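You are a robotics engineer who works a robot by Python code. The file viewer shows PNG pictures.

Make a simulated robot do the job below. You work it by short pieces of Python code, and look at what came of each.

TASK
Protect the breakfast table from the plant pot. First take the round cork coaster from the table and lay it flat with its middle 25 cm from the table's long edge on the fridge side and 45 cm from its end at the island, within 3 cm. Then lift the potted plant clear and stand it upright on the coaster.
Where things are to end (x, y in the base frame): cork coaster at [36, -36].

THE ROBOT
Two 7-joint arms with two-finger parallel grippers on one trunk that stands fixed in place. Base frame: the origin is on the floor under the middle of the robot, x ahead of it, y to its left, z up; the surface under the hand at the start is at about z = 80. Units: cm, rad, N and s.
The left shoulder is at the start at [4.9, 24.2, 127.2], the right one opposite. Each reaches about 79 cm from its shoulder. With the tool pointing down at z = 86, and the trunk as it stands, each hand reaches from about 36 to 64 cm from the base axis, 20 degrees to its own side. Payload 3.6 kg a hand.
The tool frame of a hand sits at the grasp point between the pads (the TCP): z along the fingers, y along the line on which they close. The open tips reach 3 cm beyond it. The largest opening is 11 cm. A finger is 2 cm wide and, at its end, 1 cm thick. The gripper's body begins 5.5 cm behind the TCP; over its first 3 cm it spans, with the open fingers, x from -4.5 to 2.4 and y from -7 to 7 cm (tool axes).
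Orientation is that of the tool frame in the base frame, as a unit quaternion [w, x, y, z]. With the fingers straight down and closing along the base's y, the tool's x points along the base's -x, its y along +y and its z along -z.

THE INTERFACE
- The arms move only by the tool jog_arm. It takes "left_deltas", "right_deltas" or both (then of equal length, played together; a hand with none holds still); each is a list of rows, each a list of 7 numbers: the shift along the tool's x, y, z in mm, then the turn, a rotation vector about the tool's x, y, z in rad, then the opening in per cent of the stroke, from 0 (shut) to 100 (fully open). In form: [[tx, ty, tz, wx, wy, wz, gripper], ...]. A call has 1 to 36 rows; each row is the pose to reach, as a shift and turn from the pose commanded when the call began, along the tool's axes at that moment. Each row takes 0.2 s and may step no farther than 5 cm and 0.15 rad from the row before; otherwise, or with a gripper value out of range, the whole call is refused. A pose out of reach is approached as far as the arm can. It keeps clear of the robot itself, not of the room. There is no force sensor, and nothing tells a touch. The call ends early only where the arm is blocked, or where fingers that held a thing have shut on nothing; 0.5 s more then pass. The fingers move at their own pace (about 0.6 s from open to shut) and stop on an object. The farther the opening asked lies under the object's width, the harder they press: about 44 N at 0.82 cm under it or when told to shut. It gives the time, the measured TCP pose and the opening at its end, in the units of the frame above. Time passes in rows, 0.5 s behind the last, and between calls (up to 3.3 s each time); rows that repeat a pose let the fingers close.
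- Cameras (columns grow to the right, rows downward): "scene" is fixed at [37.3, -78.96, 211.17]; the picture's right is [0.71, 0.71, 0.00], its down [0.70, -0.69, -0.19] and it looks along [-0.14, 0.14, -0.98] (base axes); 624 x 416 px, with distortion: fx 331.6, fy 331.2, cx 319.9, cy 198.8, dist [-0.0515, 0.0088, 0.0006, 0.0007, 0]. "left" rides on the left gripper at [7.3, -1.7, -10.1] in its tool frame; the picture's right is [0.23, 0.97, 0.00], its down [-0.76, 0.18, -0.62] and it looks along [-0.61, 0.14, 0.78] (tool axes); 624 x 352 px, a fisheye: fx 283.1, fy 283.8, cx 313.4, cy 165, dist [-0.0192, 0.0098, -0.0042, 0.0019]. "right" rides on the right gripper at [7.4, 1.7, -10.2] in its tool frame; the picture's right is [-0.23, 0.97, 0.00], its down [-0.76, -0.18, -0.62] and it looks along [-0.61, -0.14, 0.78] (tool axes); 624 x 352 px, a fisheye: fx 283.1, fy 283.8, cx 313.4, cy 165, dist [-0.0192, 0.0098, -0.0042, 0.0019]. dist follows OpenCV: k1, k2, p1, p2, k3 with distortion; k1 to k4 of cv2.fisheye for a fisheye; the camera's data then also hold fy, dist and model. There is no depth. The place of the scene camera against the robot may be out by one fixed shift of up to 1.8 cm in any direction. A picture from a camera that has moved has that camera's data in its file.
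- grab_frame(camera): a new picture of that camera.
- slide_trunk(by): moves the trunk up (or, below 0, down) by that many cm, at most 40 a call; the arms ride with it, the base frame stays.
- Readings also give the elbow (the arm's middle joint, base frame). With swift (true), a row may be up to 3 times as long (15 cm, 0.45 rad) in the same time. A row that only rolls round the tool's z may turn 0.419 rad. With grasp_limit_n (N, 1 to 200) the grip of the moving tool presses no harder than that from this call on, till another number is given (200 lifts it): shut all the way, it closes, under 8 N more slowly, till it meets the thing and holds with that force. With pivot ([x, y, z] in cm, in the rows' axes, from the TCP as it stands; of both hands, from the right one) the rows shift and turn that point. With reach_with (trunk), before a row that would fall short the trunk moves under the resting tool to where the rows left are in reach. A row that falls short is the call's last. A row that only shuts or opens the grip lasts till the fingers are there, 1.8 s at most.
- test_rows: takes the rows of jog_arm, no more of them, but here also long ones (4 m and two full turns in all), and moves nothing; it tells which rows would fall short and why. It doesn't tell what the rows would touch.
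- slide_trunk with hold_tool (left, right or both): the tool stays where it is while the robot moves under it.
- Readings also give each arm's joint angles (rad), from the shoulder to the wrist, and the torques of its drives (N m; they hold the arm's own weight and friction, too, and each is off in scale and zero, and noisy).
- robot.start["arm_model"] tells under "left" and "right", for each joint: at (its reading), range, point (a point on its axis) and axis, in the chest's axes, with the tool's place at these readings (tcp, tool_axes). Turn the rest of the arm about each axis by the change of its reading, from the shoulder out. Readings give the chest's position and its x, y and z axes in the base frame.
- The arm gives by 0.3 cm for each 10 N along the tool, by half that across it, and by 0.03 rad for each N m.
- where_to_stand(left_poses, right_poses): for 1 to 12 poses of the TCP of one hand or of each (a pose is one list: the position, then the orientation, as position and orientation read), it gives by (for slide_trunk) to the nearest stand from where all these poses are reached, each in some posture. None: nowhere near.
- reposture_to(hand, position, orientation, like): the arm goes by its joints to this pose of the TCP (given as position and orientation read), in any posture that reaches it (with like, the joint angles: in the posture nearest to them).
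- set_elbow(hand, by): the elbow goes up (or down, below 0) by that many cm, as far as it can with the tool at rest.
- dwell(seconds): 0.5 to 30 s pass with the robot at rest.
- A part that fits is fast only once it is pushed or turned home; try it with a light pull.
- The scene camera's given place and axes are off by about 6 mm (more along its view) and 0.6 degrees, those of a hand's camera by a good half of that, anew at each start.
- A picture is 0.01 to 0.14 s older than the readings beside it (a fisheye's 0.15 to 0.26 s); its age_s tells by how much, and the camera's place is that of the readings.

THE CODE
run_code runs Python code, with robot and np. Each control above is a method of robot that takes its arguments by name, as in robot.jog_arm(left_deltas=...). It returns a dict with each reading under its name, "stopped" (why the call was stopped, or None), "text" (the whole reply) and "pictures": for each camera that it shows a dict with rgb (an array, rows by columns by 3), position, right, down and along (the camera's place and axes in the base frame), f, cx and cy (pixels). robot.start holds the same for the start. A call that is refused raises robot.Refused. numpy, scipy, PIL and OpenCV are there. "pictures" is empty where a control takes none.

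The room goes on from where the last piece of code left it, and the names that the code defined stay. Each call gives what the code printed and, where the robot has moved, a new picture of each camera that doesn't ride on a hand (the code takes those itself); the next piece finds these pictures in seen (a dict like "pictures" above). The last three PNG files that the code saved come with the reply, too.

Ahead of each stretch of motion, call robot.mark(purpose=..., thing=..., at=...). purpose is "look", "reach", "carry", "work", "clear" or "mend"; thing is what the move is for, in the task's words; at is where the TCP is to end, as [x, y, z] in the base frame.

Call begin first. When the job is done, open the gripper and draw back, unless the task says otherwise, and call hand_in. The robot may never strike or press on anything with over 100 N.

Request:
begin()

```text
The code runs in /workdir/runs/start0.
t: 0.0
left_position: [28.22, -3.94, 104.48]
left_orientation: [0.0, -0.001, 1.0, 0.001]
left_gripper_width: 11.01
left_joint angles: [1.625, 0.079, -1.672, 2.028, 2.063, -1.799, 2.517]
left_joint torques: [11.33, -1.28, 6.92, -0.1, 0.19, 0.07, -0.07]
left_elbow: [35.88, 23.87, 126.18]
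right_position: [31.4, -45.49, 108.51]
right_orientation: [0.0, -0.001, 1.0, 0.0]
right_gripper_width: 10.98
right_joint angles: [0.267, 1.95, -0.436, 2.14, 2.175, -1.398, 0.806]
right_joint torques: [7.33, 10.2, 5.97, -0.63, 0.09, 0.07, 0.24]
right_elbow: [5.56, -53.59, 137.81]
trunk travel left (down, up): [-38.7, 37.6]
chest position: [2.94, -0.08, 127.39]
chest axes: [[0.9967, 0.0004, -0.0813], [-0.0004, 1.0, 0.0002], [0.0813, -0.0002, 0.9967]]
at 0 s; pictures: scene
```

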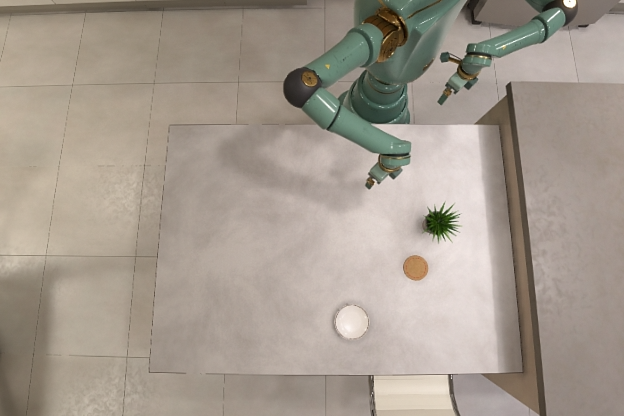

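```python
import numpy as np, cv2
from PIL import Image
print(robot.start.keys())
print(robot.start['text'])
print(robot.start['arm_model'])
P={}
for c in ['scene','left','right']:
    r=robot.grab_frame(camera=c)
    P[c]=r['pictures'][c]
    print({k:v for k,v in P[c].items() if k!='rgb'})
im=Image.fromarray(P['scene']['rgb'])
im.crop((320,160,520,360)).resize((1000,1000),Image.BICUBIC).save('a.png')
Image.fromarray(P['left']['rgb']).resize((1248,704),Image.BICUBIC).save('b.png')
Image.fromarray(P['right']['rgb']).resize((1248,704),Image.BICUBIC).save('c.png')
```

```text
dict_keys(['stopped', 'text', 't', 'left_position', 'left_orientation', 'left_gripper_width', 'left_joint angles', 'left_joint torques', 'left_elbow', 'right_position', 'right_orientation', 'right_gripper_width', 'right_joint angles', 'right_joint torques', 'right_elbow', 'trunk travel left (down, up)', 'chest position', 'chest axes', 'pictures', 'arm_model'])
t: 0.0
left_position: [28.22, -3.94, 104.48]
left_orientation: [0.0, -0.001, 1.0, 0.001]
left_gripper_width: 11.01
left_joint angles: [1.625, 0.079, -1.672, 2.028, 2.063, -1.799, 2.517]
left_joint torques: [11.33, -1.28, 6.92, -0.1, 0.19, 0.07, -0.07]
left_elbow: [35.88, 23.87, 126.18]
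right_position: [31.4, -45.49, 108.51]
right_orientation: [0.0, -0.001, 1.0, 0.0]
right_gripper_width: 10.98
right_joint angles: [0.267, 1.95, -0.436, 2.14, 2.175, -1.398, 0.806]
right_joint torques: [7.33, 10.2, 5.97, -0.63, 0.09, 0.07, 0.24]
right_elbow: [5.56, -53.59, 137.81]
trunk travel left (down, up): [-38.7, 37.6]
chest position: [2.94, -0.08, 127.39]
chest axes: [[0.9967, 0.0004, -0.0813], [-0.0004, 1.0, 0.0002], [0.0813, -0.0002, 0.9967]]
{'left': {'at': [1.62525, 0.07802, -1.67237, 2.02737, 2.06333, -1.79874, 2.51624], 'range': [[-1.15192, 2.96706], [-0.40143, 2.56563], [-2.56563, 2.56563], [0.03491, 2.51327], [-2.86234, 2.86234], [-2.86234, 2.86234], [-3.00197, 3.00197]], 'point': [[1.95, 17.4, 0.02], [1.95, 24.2, 0.02], [11.27, 24.93, 0.53], [33.25, 23.74, 1.44], [32.61, 14.15, 0.44], [25.47, -3.96, -1.74], [25.92, -3.96, -7.22]], 'axis': [[0.0, -1.0, 0.0002], [-0.0548, 0.0002, 0.9985], [-0.9955, -0.078, -0.0546], [0.0466, 0.1009, -0.9938], [0.3644, 0.9246, 0.111], [-0.5465, 0.7014, 0.4576], [-0.0811, -0.0003, 0.9967]], 'slides': [False, False, False, False, False, False, False], 'tcp': [27.01, -3.95, -20.68], 'tool_axes': [[-0.9967, -0.0011, -0.0811], [-0.0011, 1.0, 0.0002], [0.0811, 0.0003, -0.9967]]}, 'right': {'at': [0.26634, 1.95006, -0.43581, 2.13942, 2.17433, -1.39783, 0.80599], 'range': [[-1.15192, 2.96706], [-0.40143, 2.56563], [-2.56563, 2.56563], [0.03491, 2.51327], [-2.86234, 2.86234], [-2.86234, 2.86234], [-3.00197, 3.00197]], 'point': [[1.95, -17.34, 0.03], [1.95, -24.14, 0.03], [1.04, -32.84, 3.37], [1.76, -53.58, 10.77], [11.13, -52.71, 8.58], [28.3, -45.5, 2.51], [28.74, -45.5, -2.97]], 'axis': [[0.0, -1.0, 0.0002], [-0.9646, 0.0, -0.2636], [-0.0976, -0.9289, 0.3574], [0.1852, 0.3359, 0.9235], [0.8766, 0.3684, -0.3097], [0.6642, -0.5989, -0.4475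], [0.0808, -0.0008, -0.9967]], 'slides': [False, False, False, False, False, False, False], 'tcp': [29.83, -45.51, -16.43], 'tool_axes': [[-0.9967, -0.0018, -0.0808], [-0.0017, 1.0, -0.0009], [0.0808, -0.0008, -0.9967]]}}
{'position': array([ 37.3 , -78.96, 211.17]), 'right': array([0.706 , 0.7083, 0.    ]), 'down': array([ 0.6951, -0.6928, -0.1918]), 'along': array([-0.1358,  0.1354, -0.9814]), 'f': 331.6, 'cx': 319.9, 'cy': 198.8, 'fy': 331.2, 'dist': array([-0.0515,  0.0088,  0.0006,  0.0007,  0.    ]), 'model': 'radial', 'age_s': 0.044}
{'position': array([ 20.86,  -5.77, 114.54]), 'right': array([-0.229 ,  0.9734,  0.0015]), 'down': array([0.7613, 0.1782, 0.6235]), 'along': array([ 0.6067,  0.1439, -0.7818]), 'f': 283.1, 'cx': 313.4, 'cy': 165.0, 'fy': 283.8, 'dist': array([-0.0192,  0.0098, -0.0042,  0.0019]), 'model': 'fisheye', 'age_s': 0.191}
{'position': array([ 24.09, -43.84, 118.84]), 'right': array([ 2.255e-01,  9.742e-01, -8.000e-04]), 'down': array([ 0.7622, -0.1759,  0.623 ]), 'along': array([ 0.6068, -0.141 , -0.7822]), 'f': 283.1, 'cx': 313.4, 'cy': 165.0, 'fy': 283.8, 'dist': array([-0.0192,  0.0098, -0.0042,  0.0019]), 'model': 'fisheye', 'age_s': 0.229}
at 0 s; pictures: a.png, b.png, c.png
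```

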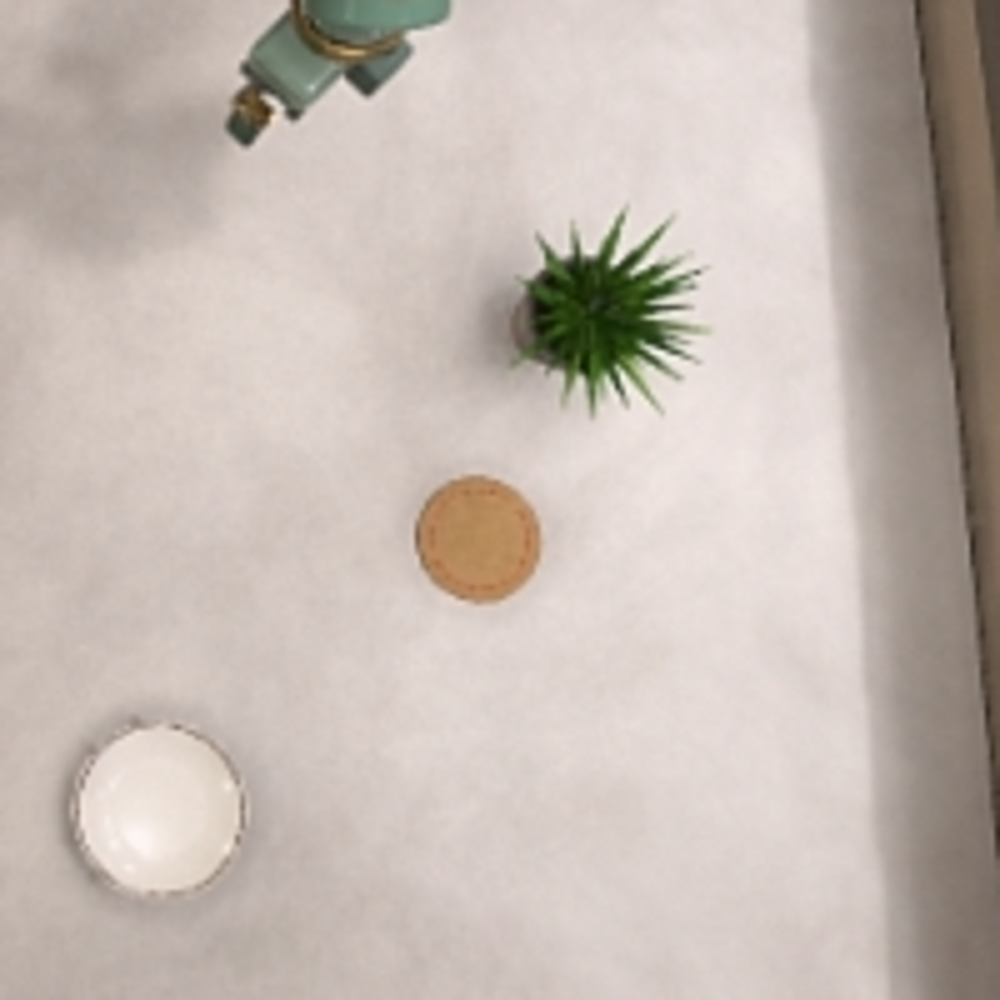

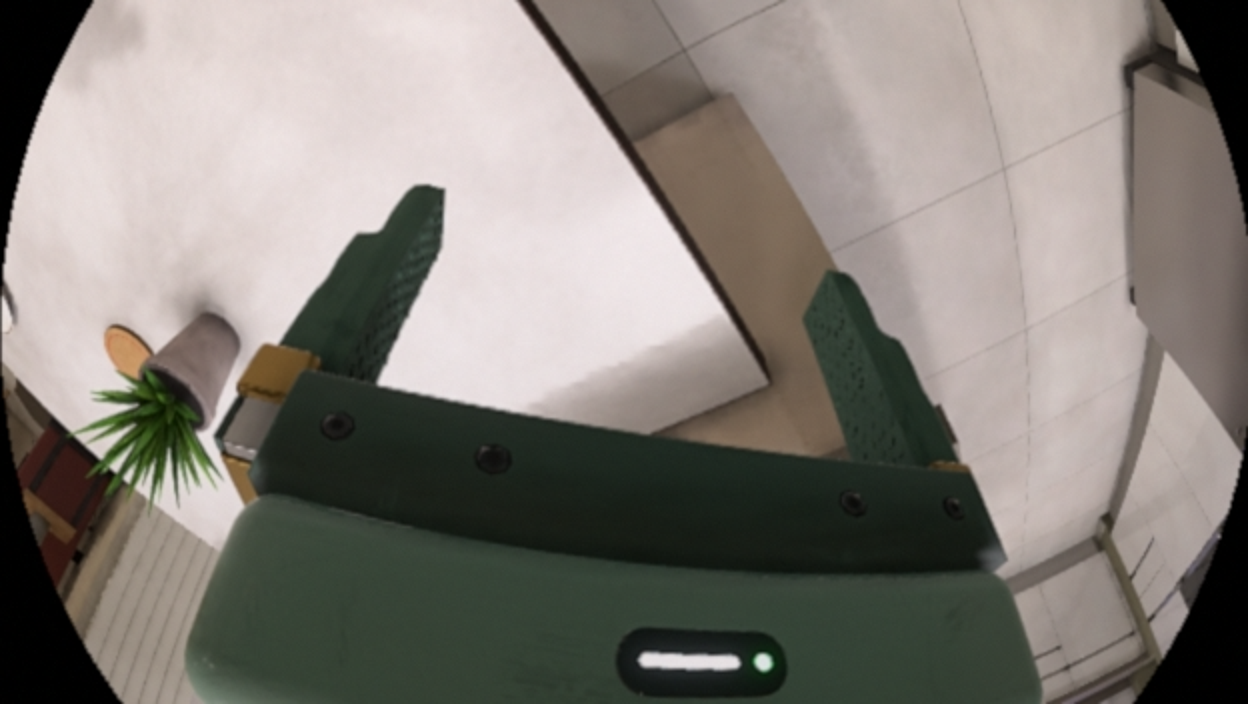

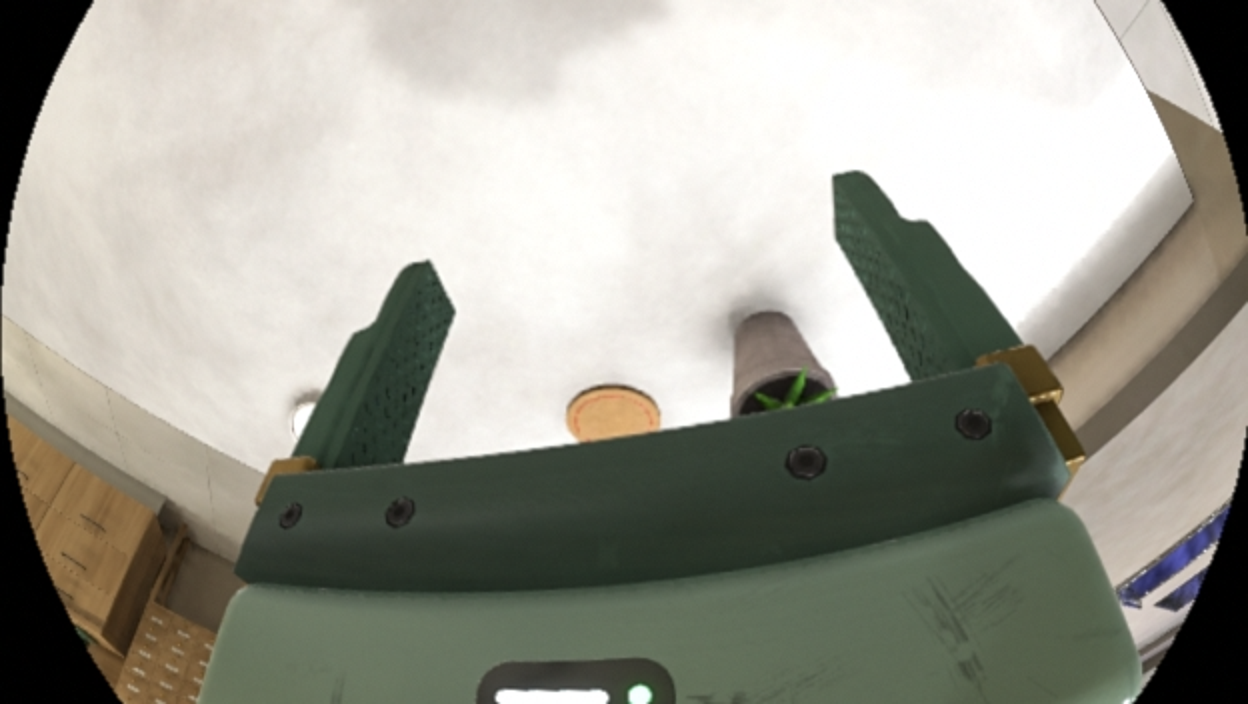

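```python
from scipy.spatial.transform import Rotation as R
def ray(p,u,v):
    K=np.array([[p['f'],0,p['cx']],[0,p['fy'],p['cy']],[0,0,1.]])
    pt=np.array([[[u,v]]],float)
    if p['model']=='fisheye':
        xd=(u-p['cx'])/p['f']; yd=(v-p['cy'])/p['fy']; td=np.hypot(xd,yd); k=p['dist']; t=td
        for i in range(30):
            t=td/(1+k[0]*t**2+k[1]*t**4+k[2]*t**6+k[3]*t**8)
        s=np.sin(t)/max(td,1e-9)
        d=xd*s*p['right']+yd*s*p['down']+np.cos(t)*p['along']
    else:
        x,y=cv2.undistortPoints(pt,K,np.array(p['dist'],float))[0,0]
        d=x*p['right']+y*p['down']+p['along']
    return np.array(p['position'],float),d/np.linalg.norm(d)
def onz(p,u,v,z):
    o,d=ray(p,u,v); return o+d*(z-o[2])/d[2]
def proj(p,X):
    X=np.atleast_2d(np.array(X,float))-p['position']
    c=np.stack([X@p['right'],X@p['down'],X@p['along']],1)
    k=p['dist']
    if p['model']=='fisheye':
        r=np.hypot(c[:,0],c[:,1]); t=np.arctan2(r,c[:,2]); td=t*(1+k[0]*t**2+k[1]*t**4+k[2]*t**6+k[3]*t**8)
        x=c[:,0]/np.maximum(r,1e-9)*td; y=c[:,1]/np.maximum(r,1e-9)*td
    else:
        a=c[:,0]/c[:,2]; b=c[:,1]/c[:,2]; r2=a*a+b*b; f=1+k[0]*r2+k[1]*r2**2+k[4]*r2**3
        x=a*f+2*k[2]*a*b+k[3]*(r2+2*a*a); y=b*f+k[2]*(r2+2*b*b)+2*k[3]*a*b
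    return np.stack([x*p['f']+p['cx'],y*p['fy']+p['cy']],1)
def tri(obs):
    A=np.zeros((3,3));b=np.zeros(3)
    rs=[ray(*o) for o in obs]
    for o,d in rs:
        M=np.eye(3)-np.outer(d,d);A+=M;b+=M@o
    X=np.linalg.solve(A,b)
    return X,[np.linalg.norm(np.cross(X-o,d)) for o,d in rs]
S,L,Rr=P['scene'],P['left'],P['right']
print('table corner',tri([(S,499,125),(L,770/2,383/2),(Rr,1193/2,203/2)]))
print('coaster',tri([(S,415.5,267.4),(L,129/2,352/2),(Rr,613/2,416/2)]))
for z in [75,78,80]:
    print(z,[onz(S,u,v,z).round(1) for u,v in [(499,125),(169,125),(149,372),(523,373),(415.5,267.4),(403,267.4),(428,267.4),(351.5,321.5)]])
def crop(p,box,s,name,pts=None):
    im=Image.fromarray(p['rgb']).crop(box); im=im.resize((im.width*s,im.height*s),Image.BICUBIC)
    a=np.array(im)
    if pts is not None:
        for u,v in pts:
            cv2.circle(a,(int(round((u+.5-box[0])*s)),int(round((v+.5-box[1])*s))),1,(255,0,0),-1)
    Image.fromarray(a).save(name)
crop(L,(20,140,140,270),8,'a.png')
crop(Rr,(270,140,430,230),8,'b.png')
Image.fromarray(S['rgb']).resize((1560,1040),Image.BICUBIC).save('c.png')
```

```text
table corner (array([50.45634971, 14.61650929, 80.5398936 ]), [np.float64(1.075330349417732), np.float64(0.7789112333503134), np.float64(0.3288192593698073)])
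coaster (array([ 64.40325704, -54.23746803,  80.03372447]), [np.float64(0.5746483519105964), np.float64(0.4766499777589969), np.float64(0.42865313014853357)])
75 [array([51., 20., 75.]), array([-52.5, -84. ,  75. ]), array([  20.1, -155.8,   75. ]), array([123.4, -53. ,  75. ]), array([ 65.8, -52.8,  75. ]), array([ 62.2, -56.4,  75. ]), array([ 69.4, -49.2,  75. ]), array([ 62. , -86.1,  75. ])]
78 [array([50.7, 17.8, 78. ]), array([-50.6, -83.9,  78. ]), array([  20.5, -154.1,   78. ]), array([121.5, -53.6,  78. ]), array([ 65.2, -53.3,  78. ]), array([ 61.6, -56.9,  78. ]), array([ 68.7, -49.8,  78. ]), array([ 61.5, -85.9,  78. ])]
80 [array([50.5, 16.3, 80. ]), array([-49.2, -83.8,  80. ]), array([  20.8, -153. ,   80. ]), array([120.2, -54. ,  80. ]), array([ 64.7, -53.7,  80. ]), array([ 61.3, -57.2,  80. ]), array([ 68.2, -50.3,  80. ]), array([ 61.1, -85.8,  80. ])]
at 0 s; pictures: a.png, b.png, c.png
```

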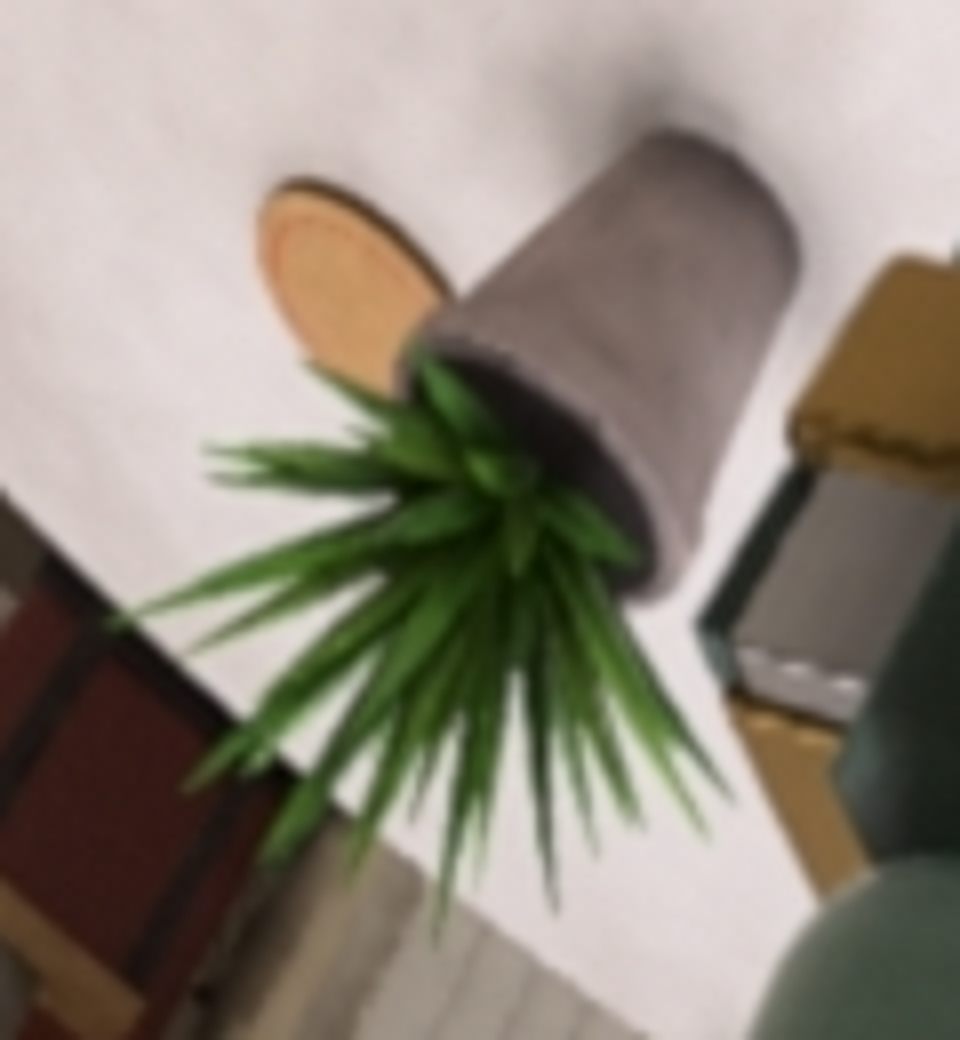

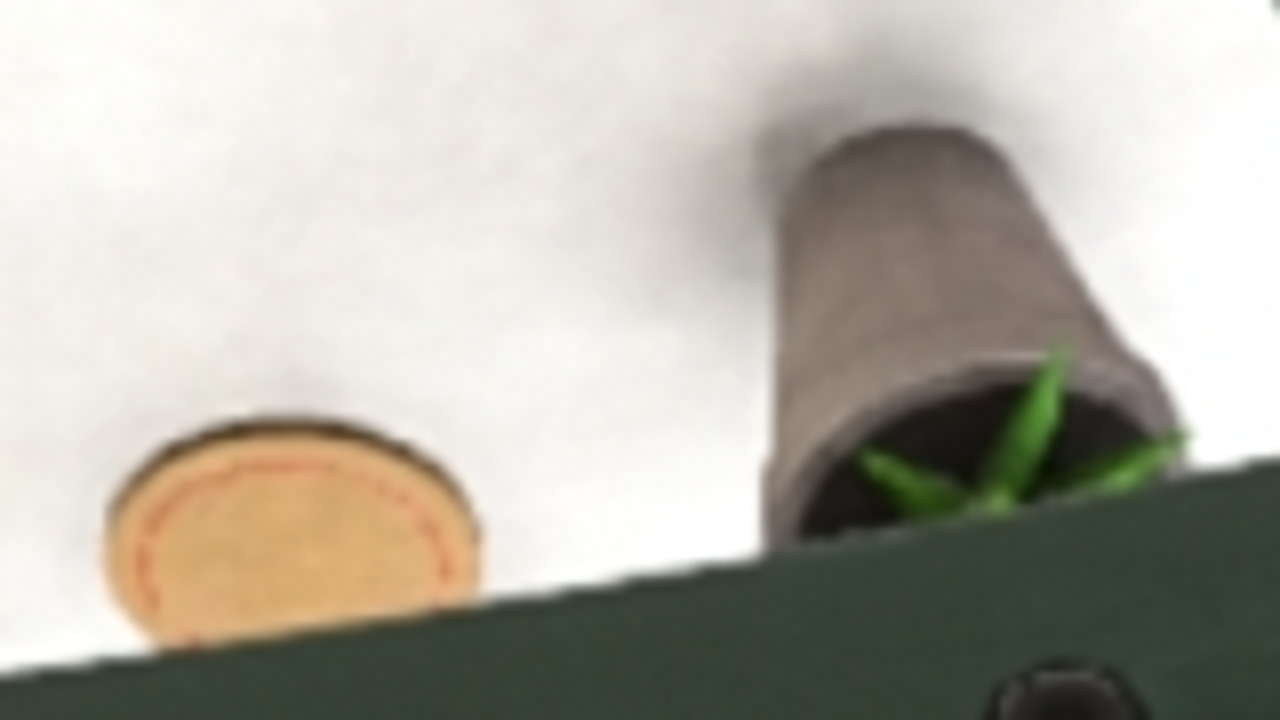

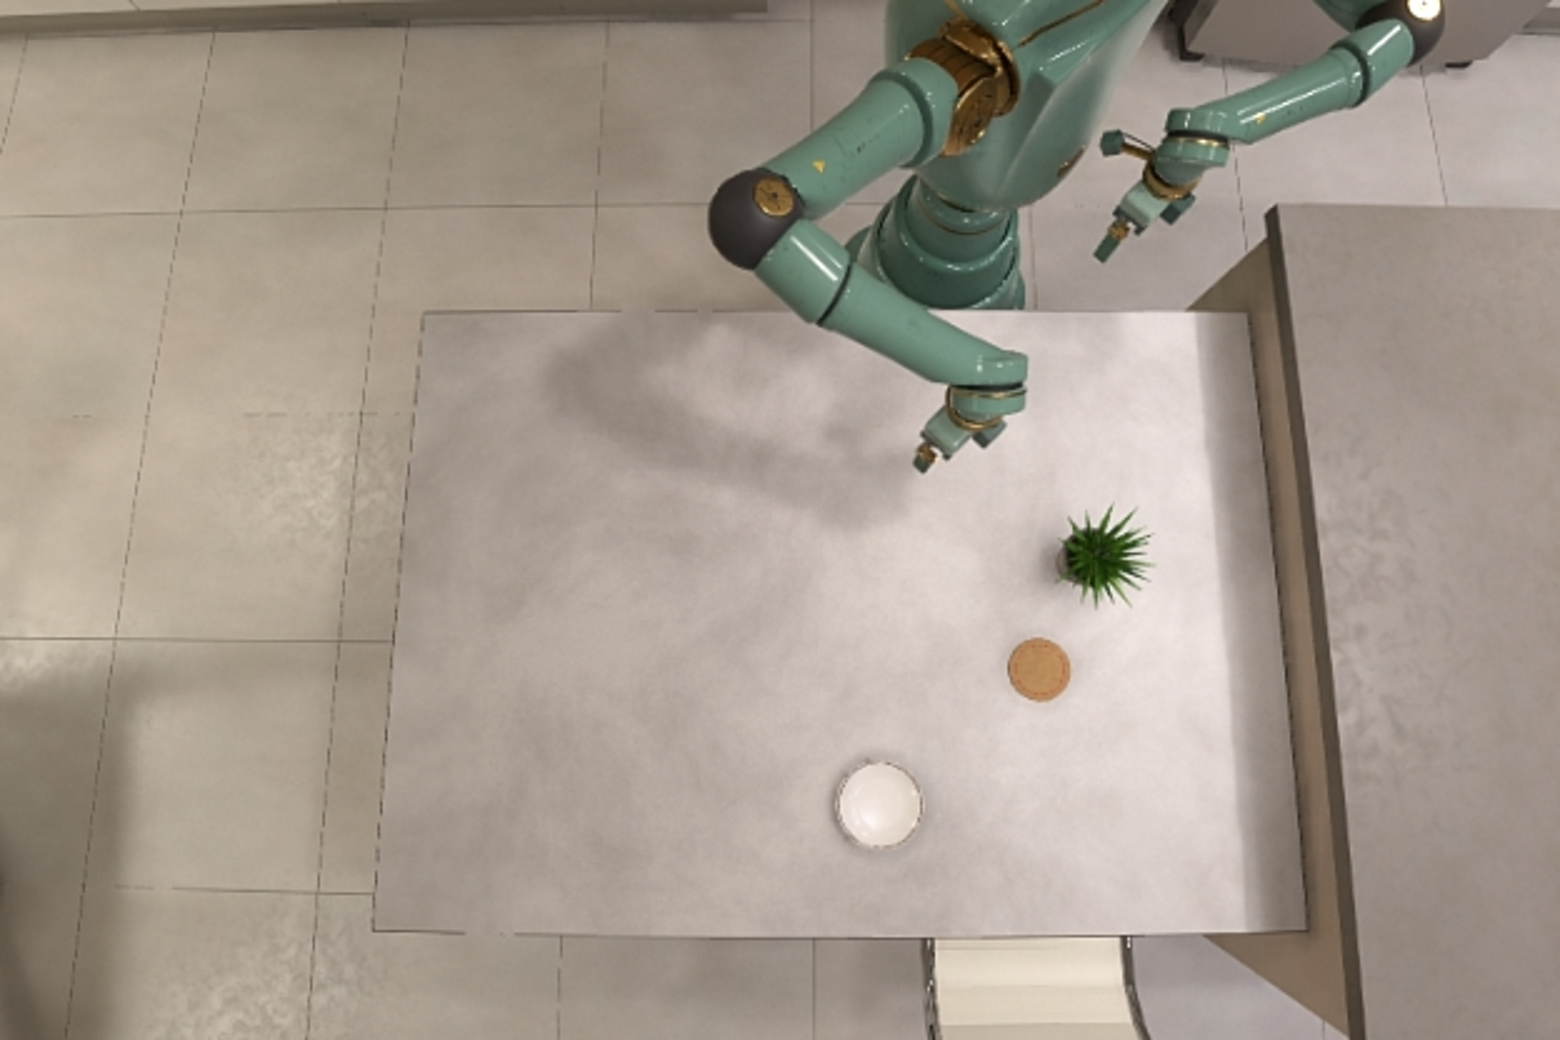

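```python
from scipy.optimize import least_squares
def cp(pts,box,s): return [((x/s+box[0]-.5),(y/s+box[1]-.5)) for x,y in pts]
bL=(20,140);bR=(270,140)
def fitc(p,pts,z):
    Q=np.array([onz(p,u,v,z)[:2] for u,v in pts])
    r=least_squares(lambda x:np.linalg.norm(Q-x[:2],axis=1)-x[2],[*Q.mean(0),4])
    return r.x.round(2),np.abs(r.fun).max().round(2)
cR=cp([(107,555),(120,510),(170,464),(230,438),(290,432),(360,442),(420,472),(465,515),(482,560),(478,590),(125,615),(155,648)],bR,8)
cL=cp([(256,235),(270,200),(300,190),(350,208),(400,252),(440,298),(270,295),(300,345),(340,378)],bL,8)
cS=cp([(417,540),(435,494),(478,475),(522,494),(542,540),(524,586),(480,603),(436,585)],(320,160),5)
for z in [80,80.6,81.2]:
    print(z,fitc(Rr,cR,z),fitc(L,cL,z),fitc(S,cS,z))
# pot bottom / rim
pbR=cp([(780,215),(810,170),(860,137),(920,125),(970,132),(1005,160)],bR,8)
pbL=cp([(640,145),(675,130),(720,145),(765,185),(795,230),(800,265)],bL,8)
ptR=cp([(768,540),(785,480),(830,425),(900,380),(980,357),(1060,358),(1130,385),(1170,425),(1183,460)],bR,8)
ptL=cp([(398,385),(410,345),(445,332),(510,355),(580,410),(640,475),(675,540),(675,580),(645,603)],bL,8)
for z in [79.5,80,80.5]: print('bot',z,fitc(Rr,pbR,z),fitc(L,pbL,z))
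for z in [88,89,90,91,92,93]: print('top',z,fitc(Rr,ptR,z),fitc(L,ptL,z))
print(robot.where_to_stand(right_poses=[[64.4,-54.2,83,0,0,1,0]]))
```

```text
80 (array([ 65.41, -54.96,   4.8 ]), np.float64(0.08)) (array([ 64.63, -54.32,   4.51]), np.float64(0.23)) (array([ 64.69, -53.73,   4.91]), np.float64(0.08))
80.6 (array([ 64.77, -54.78,   4.73]), np.float64(0.08)) (array([ 63.87, -53.48,   4.44]), np.float64(0.23)) (array([ 64.56, -53.85,   4.89]), np.float64(0.08))
81.2 (array([ 64.13, -54.61,   4.65]), np.float64(0.08)) (array([ 63.11, -52.63,   4.36]), np.float64(0.22)) (array([ 64.44, -53.96,   4.86]), np.float64(0.08))
bot 79.5 (array([ 58.11, -38.81,   2.92]), np.float64(0.05)) (array([ 57.71, -38.4 ,   2.73]), np.float64(0.06))
bot 80 (array([ 57.68, -38.88,   2.88]), np.float64(0.05)) (array([ 57.19, -37.94,   2.69]), np.float64(0.06))
bot 80.5 (array([ 57.25, -38.94,   2.84]), np.float64(0.05)) (array([ 56.66, -37.47,   2.65]), np.float64(0.06))
top 88 (array([ 58.68, -38.82,   4.35]), np.float64(0.05)) (array([ 58.52, -39.15,   4.22]), np.float64(0.16))
top 89 (array([ 57.55, -38.98,   4.2 ]), np.float64(0.05)) (array([ 57.1 , -37.89,   4.06]), np.float64(0.16))
top 90 (array([ 56.43, -39.14,   4.06]), np.float64(0.05)) (array([ 55.68, -36.63,   3.9 ]), np.float64(0.15))
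top 91 (array([ 55.31, -39.31,   3.92]), np.float64(0.05)) (array([ 54.26, -35.38,   3.74]), np.float64(0.14))
top 92 (array([ 54.19, -39.47,   3.78]), np.float64(0.05)) (array([ 52.84, -34.12,   3.59]), np.float64(0.14))
top 93 (array([ 53.07, -39.63,   3.64]), np.float64(0.04)) (array([ 51.43, -32.86,   3.43]), np.float64(0.13))
{'stopped': None, 'text': 'by: -30.0', 'by': -30.0, 'pictures': {}}
at 0 s; pictures: scene
```

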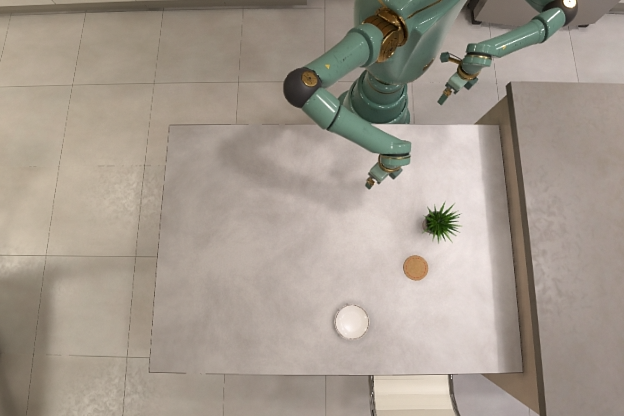

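```python
def quat(Rm):
    q=R.from_matrix(Rm).as_quat(); return [float(q[3]),float(q[0]),float(q[1]),float(q[2])]
def rot(q): return R.from_quat([q[1],q[2],q[3],q[0]]).as_matrix()
R0=np.diag([-1.,1,-1])
def ori(yaw,tilt):
    # tilt: fingers lean forward (toward azimuth yaw) from straight down
    return R.from_euler('z',yaw,degrees=True).as_matrix()@R.from_euler('y',-tilt,degrees=True).as_matrix()@R0
print(ori(0,70).round(2))
for yaw in [-25,0,25]:
    for tilt in [0,5,10,15,20,30,40]:
        print(yaw,tilt,robot.where_to_stand(right_poses=[[64.7,-54.6,83]+quat(ori(yaw,tilt))])['text'])
pot=np.array([57.6,-38.7])
o=L['position']; n=np.array([*(pot-o[:2]),0]); n/=np.linalg.norm(n); s=np.array([-n[1],n[0],0])
for u,v in cp([(305,362),(205,450),(210,478),(108,625),(185,652),(185,790),(262,865),(350,885),(437,940),(555,912),(640,828),(708,838),(735,800),(640,560)],bL,8):
    o,d=ray(L,u,v); t=((np.array([*pot,0])-o)@n)/(d@n); X=o+t*d
    print('leaf',round((X-np.array([*pot,0]))@s,1),round(X[2],1))
print('island bottom corner',onz(L,730/2,93/2,0))
for z in [90,95,100,105,110]: print(z,onz(S,510,82,z).round(1),onz(S,545,415,z).round(1))
```

```text
[[-0.34  0.    0.94]
 [ 0.    1.    0.  ]
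 [-0.94  0.   -0.34]]
-25 0 by: None
-25 5 by: -30.0
-25 10 by: -30.0
-25 15 by: -30.0
-25 20 by: -30.0
-25 30 by: -30.0
-25 40 by: -30.0
0 0 by: None
0 5 by: -30.0
0 10 by: -30.0
0 15 by: -30.0
0 20 by: -30.0
0 30 by: -30.0
0 40 by: -30.0
25 0 by: None
25 5 by: -30.0
25 10 by: -30.0
25 15 by: -30.0
25 20 by: -30.0
25 30 by: -30.0
25 40 by: -30.0
leaf -5.6 90.3
leaf -6.2 93.6
leaf -5.8 94.0
leaf -5.8 98.2
leaf -4.1 97.5
leaf -2.5 99.8
leaf -0.3 100.0
leaf 1.5 99.1
leaf 3.7 98.9
leaf 5.7 96.7
leaf 6.6 93.8
leaf 8.1 93.0
leaf 8.2 91.8
leaf 3.5 88.3
island bottom corner [ 4.43920557e+01  2.17315378e+01 -1.42108547e-14]
90 [40.9 27.4 90. ] [128.3 -61.   90. ]
95 [40.7 23.  95. ] [124.5 -61.7  95. ]
100 [ 40.6  18.6 100. ] [120.8 -62.5 100. ]
105 [ 40.4  14.2 105. ] [117.  -63.2 105. ]
110 [ 40.3   9.8 110. ] [113.3 -63.9 110. ]
at 0 s; pictures: scene
```

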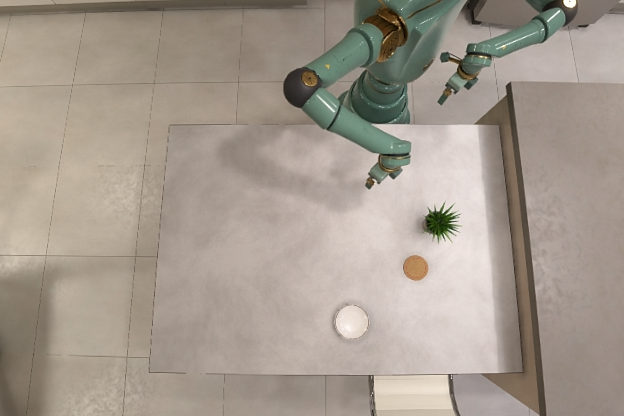

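```python
def rows_to(p0,Rm0,poses,g):
    out=[]
    for i,(p,Rm) in enumerate(poses):
        gg=g[i] if hasattr(g,'__len__') else g
        out.append([*(Rm0.T@(np.array(p)-p0)*10),*R.from_matrix(Rm0.T@Rm).as_rotvec(),gg])
    return [[float(x) for x in r] for r in out]
p0=np.array(robot.start['right_position']);Rm0=rot(robot.start['right_orientation'])
for tilt in [0,10,20,30,40,50]:
    print(tilt,robot.test_rows(right_deltas=rows_to(p0,Rm0,[([64.7,-54.6,83],ori(-25,tilt))],100))['text'])
for d in range(44,72,2):
    a=np.radians(-27); p=[4.9+d*np.cos(a),-24.2+d*np.sin(a),83]
    print(d,robot.where_to_stand(right_poses=[p+quat(ori(-25,0))])['text'])
```

```text
0 right hand would fall short: row 1 (row 1: the arm is stretched; short by 12.0 cm and 0.122 rad; the last pose is in reach with the trunk moved by -25.0 cm; with reach_with the robot looks for a place from which the rows are in reach)
10 right hand would fall short: row 1 (row 1: the arm is stretched; short by 9.5 cm and 0.105 rad; the last pose is in reach with the trunk moved by -30.0 cm; with reach_with the robot looks for a place from which the rows are in reach)
20 right hand would fall short: row 1 (row 1: the arm is stretched; short by 6.9 cm and 0.105 rad; the last pose is in reach with the trunk moved by -20.0 cm; with reach_with the robot looks for a place from which the rows are in reach)
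30 right hand would fall short: row 1 (row 1: the arm is stretched; short by 4.6 cm and 0.07 rad; the last pose is in reach with the trunk moved by -15.0 cm; with reach_with the robot looks for a place from which the rows are in reach)
40 right hand would fall short: row 1 (row 1: the arm is stretched; short by 2.6 cm and 0.052 rad; the last pose is in reach with the trunk moved by -10.0 cm; with reach_with the robot looks for a place from which the rows are in reach)
50 right hand would fall short: row 1 (row 1: the arm is stretched; short by 1.6 cm and 0.035 rad; the last pose is in reach with the trunk moved by -10.0 cm; with reach_with the robot looks for a place from which the rows are in reach)
44 by: -10.0
46 by: -10.0
48 by: -10.0
50 by: -20.0
52 by: -20.0
54 by: -20.0
56 by: -30.0
58 by: -30.0
60 by: -30.0
62 by: -30.0
64 by: -30.0
66 by: -30.0
68 by: None
70 by: None
at 0 s; pictures: scene
```

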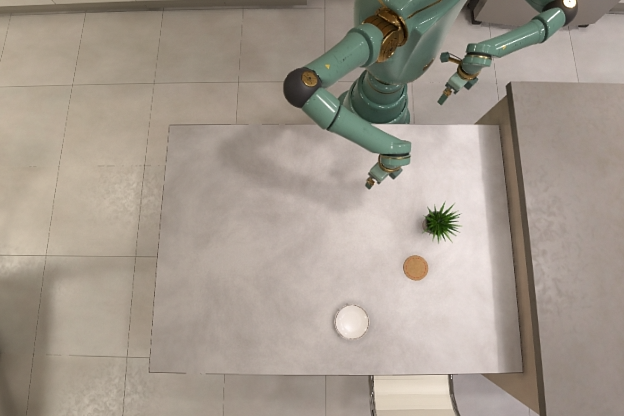

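```python
from scipy.spatial.transform import Slerp
from scipy.interpolate import PchipInterpolator, CubicSpline
cmd={h:(np.array(robot.start[h+'_position'],float),rot(robot.start[h+'_orientation'])) for h in ['left','right']}
def ease(n,a=0.3):
    t=np.linspace(0,1,2001); v=np.minimum(1,np.minimum(t,1-t)/a); v=np.sin(v*np.pi/2); s=np.cumsum(v); s/=s[-1]
    return np.interp(np.arange(1,n+1)/n,t,s)
def line(h,p,Rm,n):
    p0,Rm0=cmd[h]; sl=Slerp([0,1],R.from_matrix([Rm0,Rm]))
    return [(p0+(np.array(p)-p0)*s,sl(min(s,1)).as_matrix()) for s in ease(n)]
def sync(r):
    global last
    last=r
    for h in cmd: cmd[h]=(np.array(r[h+'_position'],float),rot(r[h+'_orientation']))
pl=line('left',[41,3,97],ori(0,0),7); pr=line('right',[47,-54,98],ori(-5,0),7)
rl=rows_to(*cmd['left'],pl,100); rr=rows_to(*cmd['right'],pr,100)
t=robot.test_rows(left_deltas=rl,right_deltas=rr); print(t['text'])
if 'short' not in t['text']:
    robot.mark(purpose='reach',thing='cork coaster',at=[64.7,-54.6,83.2])
    r=robot.jog_arm(left_deltas=rl,right_deltas=rr); print(r['text']); sync(r)
    R1=robot.grab_frame(camera='right')['pictures']['right']; L1=robot.grab_frame(camera='left')['pictures']['left']
    crop(R1,(0,0,624,352),2,'a.png');crop(L1,(0,0,624,352),2,'b.png')
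```

```text
every row is in reach
t: 2.7
left_position: [41.03, 2.86, 97.07]
left_orientation: [-0.001, -0.001, 1.0, 0.002]
left_gripper_width: 11.01
left_joint angles: [1.41, 0.307, -1.637, 1.733, 1.871, -1.775, 1.997]
left_joint torques: [12.71, -1.28, 6.69, 1.17, 0.12, 0.13, -0.09]
left_elbow: [34.5, 30.84, 119.84]
right_position: [46.95, -54.11, 98.28]
right_orientation: [0.0, 0.044, 0.999, 0.002]
right_gripper_width: 10.98
right_joint angles: [-1.094, 2.133, 0.49, 1.213, 2.421, -1.166, 0.333]
right_joint torques: [16.95, 3.84, 4.54, -1.61, -0.04, -0.02, 0.27]
right_elbow: [22.24, -49.73, 131.7]
left joints allow a turn about the tool's z of: [5.236, -1.047]
right joints allow a turn about the tool's z of: [2.967, -3.316]
trunk travel left (down, up): [-38.7, 37.6]
chest position: [2.98, -0.12, 127.58]
chest axes: [[0.9967, 0.0, -0.0809], [0.0, 1.0, 0.0003], [0.0809, -0.0003, 0.9967]]
at 3 s; pictures: scene, a.png, b.png
```

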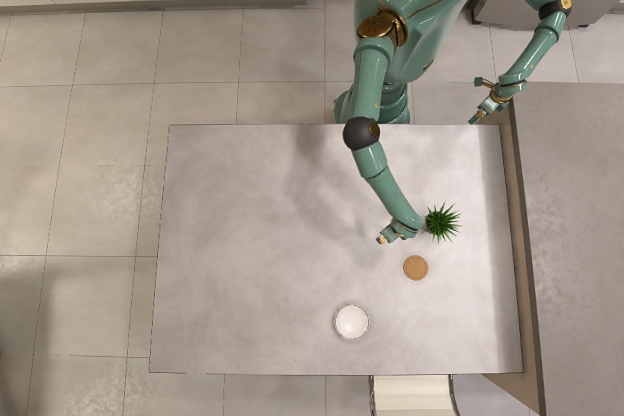

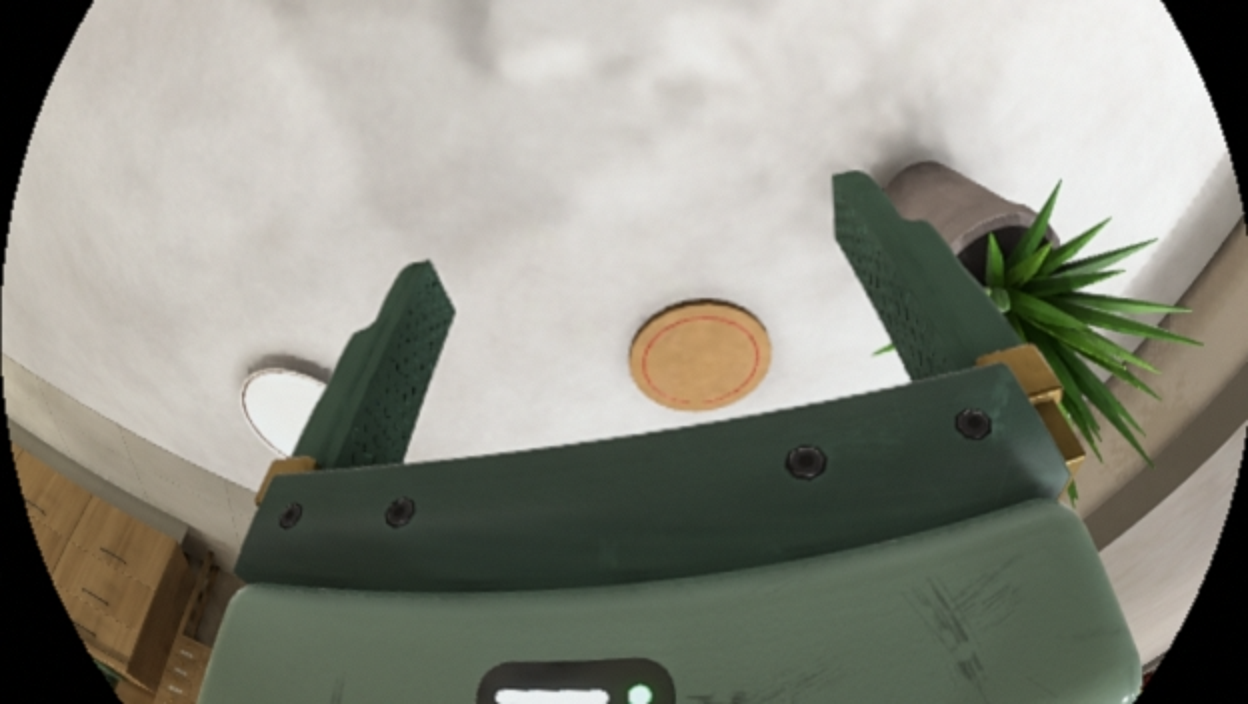

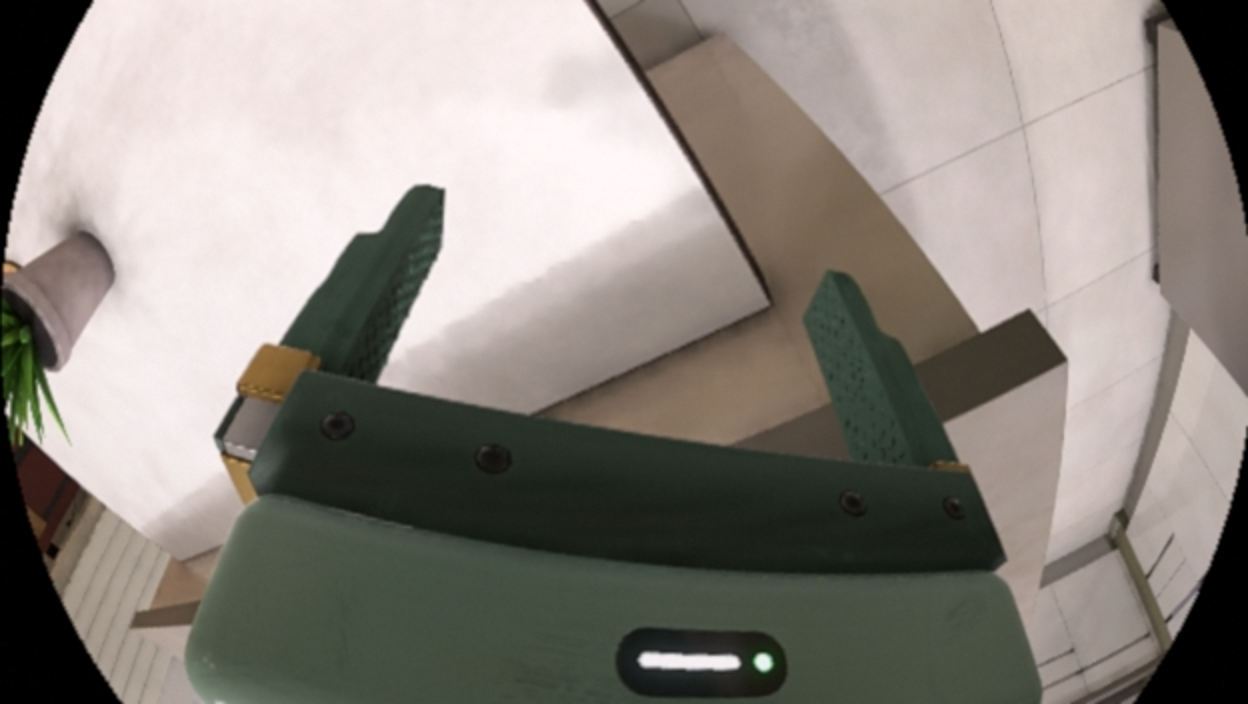

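```python
print('island top',tri([(S,511,82),(L1,1067/2,360/2)]))
print('table corner',tri([(L,770/2,383/2),(L1,771/2,304/2)]))
def cork(p,c0,rad):
    a=p['rgb'].astype(float); 
    a=cv2.resize(a,None,fx=4,fy=4,interpolation=cv2.INTER_CUBIC)
    d=cv2.GaussianBlur(a[...,0]-a[...,2],(0,0),1.5)
    u,v=[int(x*4) for x in c0]; inner=np.median(d[v-12:v+12,u-12:u+12])
    m=(d>(inner+10)/2).astype(np.uint8)
    n,lab=cv2.connectedComponents(m); m=(lab==lab[v,u]).astype(np.uint8)
    c=max(cv2.findContours(m,cv2.RETR_EXTERNAL,cv2.CHAIN_APPROX_NONE)[0],key=len)[:,0]
    return (c[::6]+.5)/4-.5
c1=cork(R1,(350,178),40)
for z in [80,80.6,81.2,82]: print(z,fitc(R1,c1,z),fitc(Rr,cR,z))
robot.mark(purpose='reach',thing='cork coaster',at=[64.7,-54.6,83.2])
r=robot.slide_trunk(by=-29,hold_tool='both'); print(r['text']); sync(r)
```

```text
island top (array([41.67514146, 24.02462223, 93.10108993]), [np.float64(0.9202810289642482), np.float64(0.9202810289642255)])
table corner (array([52.07124085, 15.04757295, 78.22406108]), [np.float64(0.0005061144937205233), np.float64(0.0005061144937262935)])
80 (array([ 65.46, -54.84,   4.84]), np.float64(0.07)) (array([ 65.41, -54.96,   4.8 ]), np.float64(0.08))
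80.6 (array([ 64.92, -54.78,   4.74]), np.float64(0.06)) (array([ 64.77, -54.78,   4.73]), np.float64(0.08))
81.2 (array([ 64.38, -54.71,   4.64]), np.float64(0.06)) (array([ 64.13, -54.61,   4.65]), np.float64(0.08))
82 (array([ 63.66, -54.63,   4.5 ]), np.float64(0.06)) (array([ 63.28, -54.38,   4.55]), np.float64(0.07))
t: 7.8
left_position: [41.04, 2.91, 97.07]
left_orientation: [0.0, -0.001, 1.0, 0.002]
left_gripper_width: 11.01
left_joint angles: [2.428, 0.326, -1.401, 1.976, 2.8, -2.058, 2.41]
left_joint torques: [10.37, -0.37, 5.97, -3.19, 0.22, 0.02, -0.08]
left_elbow: [42.73, 31.65, 112.01]
right_position: [47.08, -54.2, 98.28]
right_orientation: [-0.001, 0.044, 0.999, 0.001]
right_gripper_width: 10.98
right_joint angles: [0.372, 2.018, 0.166, 1.511, 2.758, -2.143, 0.848]
right_joint torques: [9.05, 11.63, 6.35, -1.14, 0.11, 0.04, 0.21]
right_elbow: [18.5, -51.92, 111.78]
trunk travel left (down, up): [-9.7, 66.6]
chest position: [13.79, 0.15, 98.55]
chest axes: [[0.9243, 0.0001, -0.3817], [0.0, 1.0, 0.0002], [0.3817, -0.0002, 0.9243]]
at 8 s; pictures: scene
```

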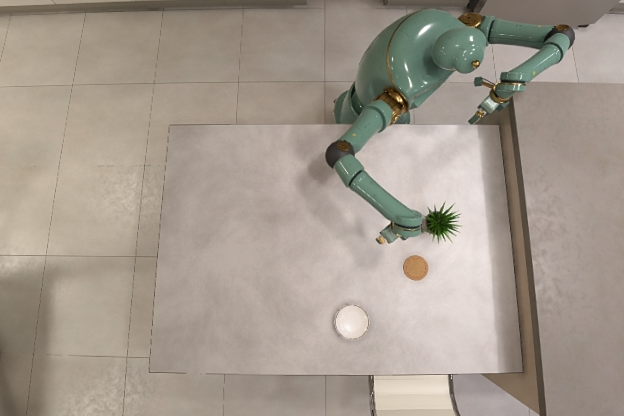

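```python
def bez(h,ctrl,Rm,n,a=0.3):
    p0,Rm0=cmd[h]; C=np.array([p0]+[np.array(c,float) for c in ctrl])
    from math import comb
    t=np.linspace(0,1,400); k=len(C)-1
    B=sum(comb(k,i)*((1-t)**(k-i)*t**i)[:,None]*C[i] for i in range(k+1))
    s=np.r_[0,np.cumsum(np.linalg.norm(np.diff(B,axis=0),axis=1))]; s/=s[-1]
    sl=Slerp([0,1],R.from_matrix([Rm0,Rm]))
    return [(np.array([np.interp(e,s,B[:,j]) for j in range(3)]),sl(min(e,1)).as_matrix()) for e in ease(n,a)]
Rc=ori(-5,0)
pr=bez('right',[[56,-57.5,97],[64.5,-55.5,94],[65,-54.8,87]],Rc,9)
print(robot.test_rows(right_deltas=rows_to(*cmd['right'],pr+[([65.4,-54.8,82.8],Rc)],100))['text'])
rr=rows_to(*cmd['right'],pr,100)
t=robot.test_rows(right_deltas=rr); print(t['text'])
if 'short' not in t['text']:
    r=robot.jog_arm(right_deltas=rr); print(r['text']); sync(r)
    R2=robot.grab_frame(camera='right')['pictures']['right']
    crop(R2,(0,0,624,352),2,'a.png')
```

```text
every row is in reach
every row is in reach
t: 10.0
left_position: [41.0, 2.91, 97.07]
left_orientation: [0.0, -0.001, 1.0, 0.002]
left_gripper_width: 11.01
left_joint angles: [2.435, 0.326, -1.4, 1.976, 2.806, -2.061, 2.412]
left_joint torques: [10.28, 0.34, 5.71, -3.2, 0.1, 0.06, -0.1]
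left_elbow: [42.47, 31.19, 111.71]
right_position: [64.97, -54.78, 87.01]
right_orientation: [0.0, 0.044, 0.999, 0.0]
right_gripper_width: 10.98
right_joint angles: [-0.782, 2.321, 0.929, 0.668, 2.62, -1.913, 0.469]
right_joint torques: [19.52, 4.13, 3.96, -1.34, -0.02, 0.1, 0.16]
right_elbow: [37.61, -45.35, 104.53]
right joints allow a turn about the tool's z of: [2.618, -3.665]
trunk travel left (down, up): [-9.7, 66.6]
chest position: [13.83, -0.04, 98.2]
chest axes: [[0.9234, 0.0001, -0.3838], [0.0, 1.0, 0.0003], [0.3838, -0.0002, 0.9234]]
at 10 s; pictures: scene, a.png
```

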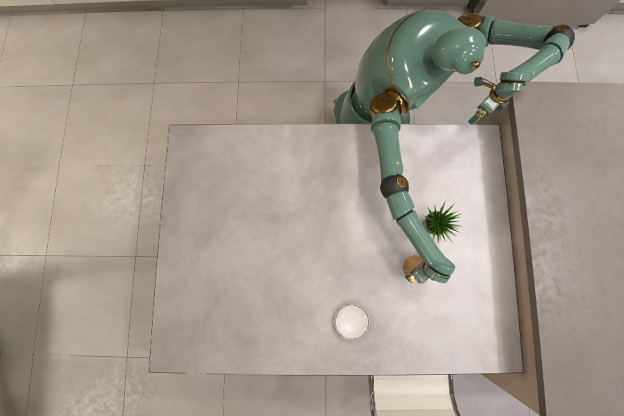

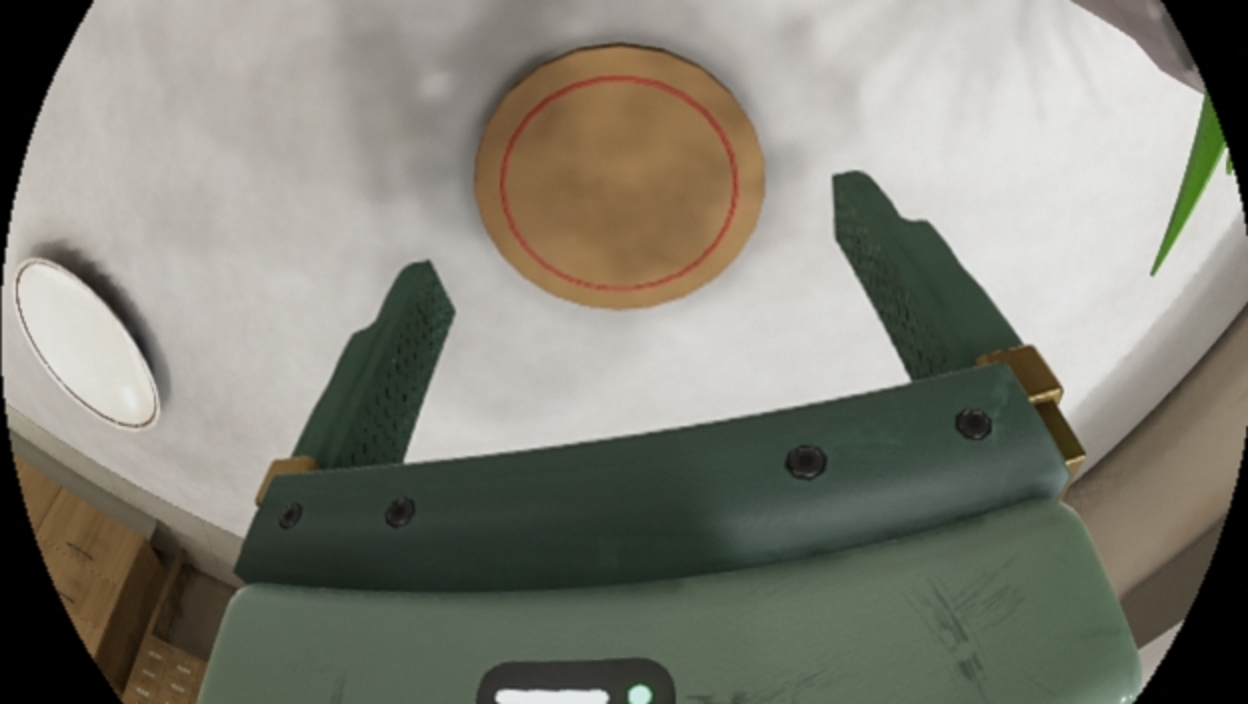

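```python
c2=cork(R2,(310,90),70)
for z in [79.6,80,80.3,80.6,81.0]: print(z,fitc(R2,c2,z),fitc(R1,c1,z),fitc(Rr,cR,z))
p,Rm=cmd['right']
tips=np.array([[sx,sy*5.5,z] for sx in (-1,1) for sy in (-1,1) for z in (3,2,1,0,-1,-2)])
uv=proj(R2,p+tips@Rm.T)
crop(R2,(170,110,250,200),10,'a.png',uv);crop(R2,(395,70,475,160),10,'b.png',uv)
crop(R1,(305,140,395,215),12,'c.png',c1)
def redring(p,box):
    a=p['rgb'].astype(float)[box[1]:box[3],box[0]:box[2]]
    d=(a[...,0]-a[...,1])/(a[...,0]+1)
    th=np.percentile(d,96)
    v,u=np.nonzero(d>th); return np.stack([u+box[0],v+box[1]],1)
g2=redring(R2,(235,20,385,160)); g1=redring(R1,(315,153,388,208))
def fitc2(p,pts,z):
    Q=np.array([onz(p,u,v,z)[:2] for u,v in pts])
    r=least_squares(lambda x:np.linalg.norm(Q-x[:2],axis=1)-x[2],[*Q.mean(0),4],loss='cauchy',f_scale=0.08)
    return r.x.round(3)
for z in [79.6,80,80.3,80.6,81.0]: print(z,fitc2(R2,g2,z),fitc2(R1,g1,z))
```

```text
79.6 (array([ 65.41, -55.2 ,   5.01]), np.float64(0.05)) (array([ 65.82, -54.89,   4.91]), np.float64(0.07)) (array([ 65.83, -55.07,   4.85]), np.float64(0.08))
80 (array([ 65.24, -55.14,   4.9 ]), np.float64(0.05)) (array([ 65.46, -54.84,   4.84]), np.float64(0.07)) (array([ 65.41, -54.96,   4.8 ]), np.float64(0.08))
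80.3 (array([ 65.11, -55.09,   4.82]), np.float64(0.05)) (array([ 65.19, -54.81,   4.79]), np.float64(0.07)) (array([ 65.09, -54.87,   4.76]), np.float64(0.08))
80.6 (array([ 64.99, -55.05,   4.73]), np.float64(0.05)) (array([ 64.92, -54.78,   4.74]), np.float64(0.06)) (array([ 64.77, -54.78,   4.73]), np.float64(0.08))
81.0 (array([ 64.82, -54.98,   4.62]), np.float64(0.05)) (array([ 64.56, -54.73,   4.67]), np.float64(0.06)) (array([ 64.34, -54.67,   4.68]), np.float64(0.08))
79.6 [ 65.455 -55.241   4.015] [ 66.002 -54.931   3.936]
80 [ 65.284 -55.177   3.924] [ 65.641 -54.887   3.882]
80.3 [ 65.156 -55.13    3.856] [ 65.37  -54.854   3.841]
80.6 [ 65.027 -55.082   3.788] [ 65.099 -54.821   3.8  ]
81.0 [ 64.856 -55.018   3.698] [ 64.737 -54.777   3.746]
at 10 s; pictures: a.png, b.png, c.png
```

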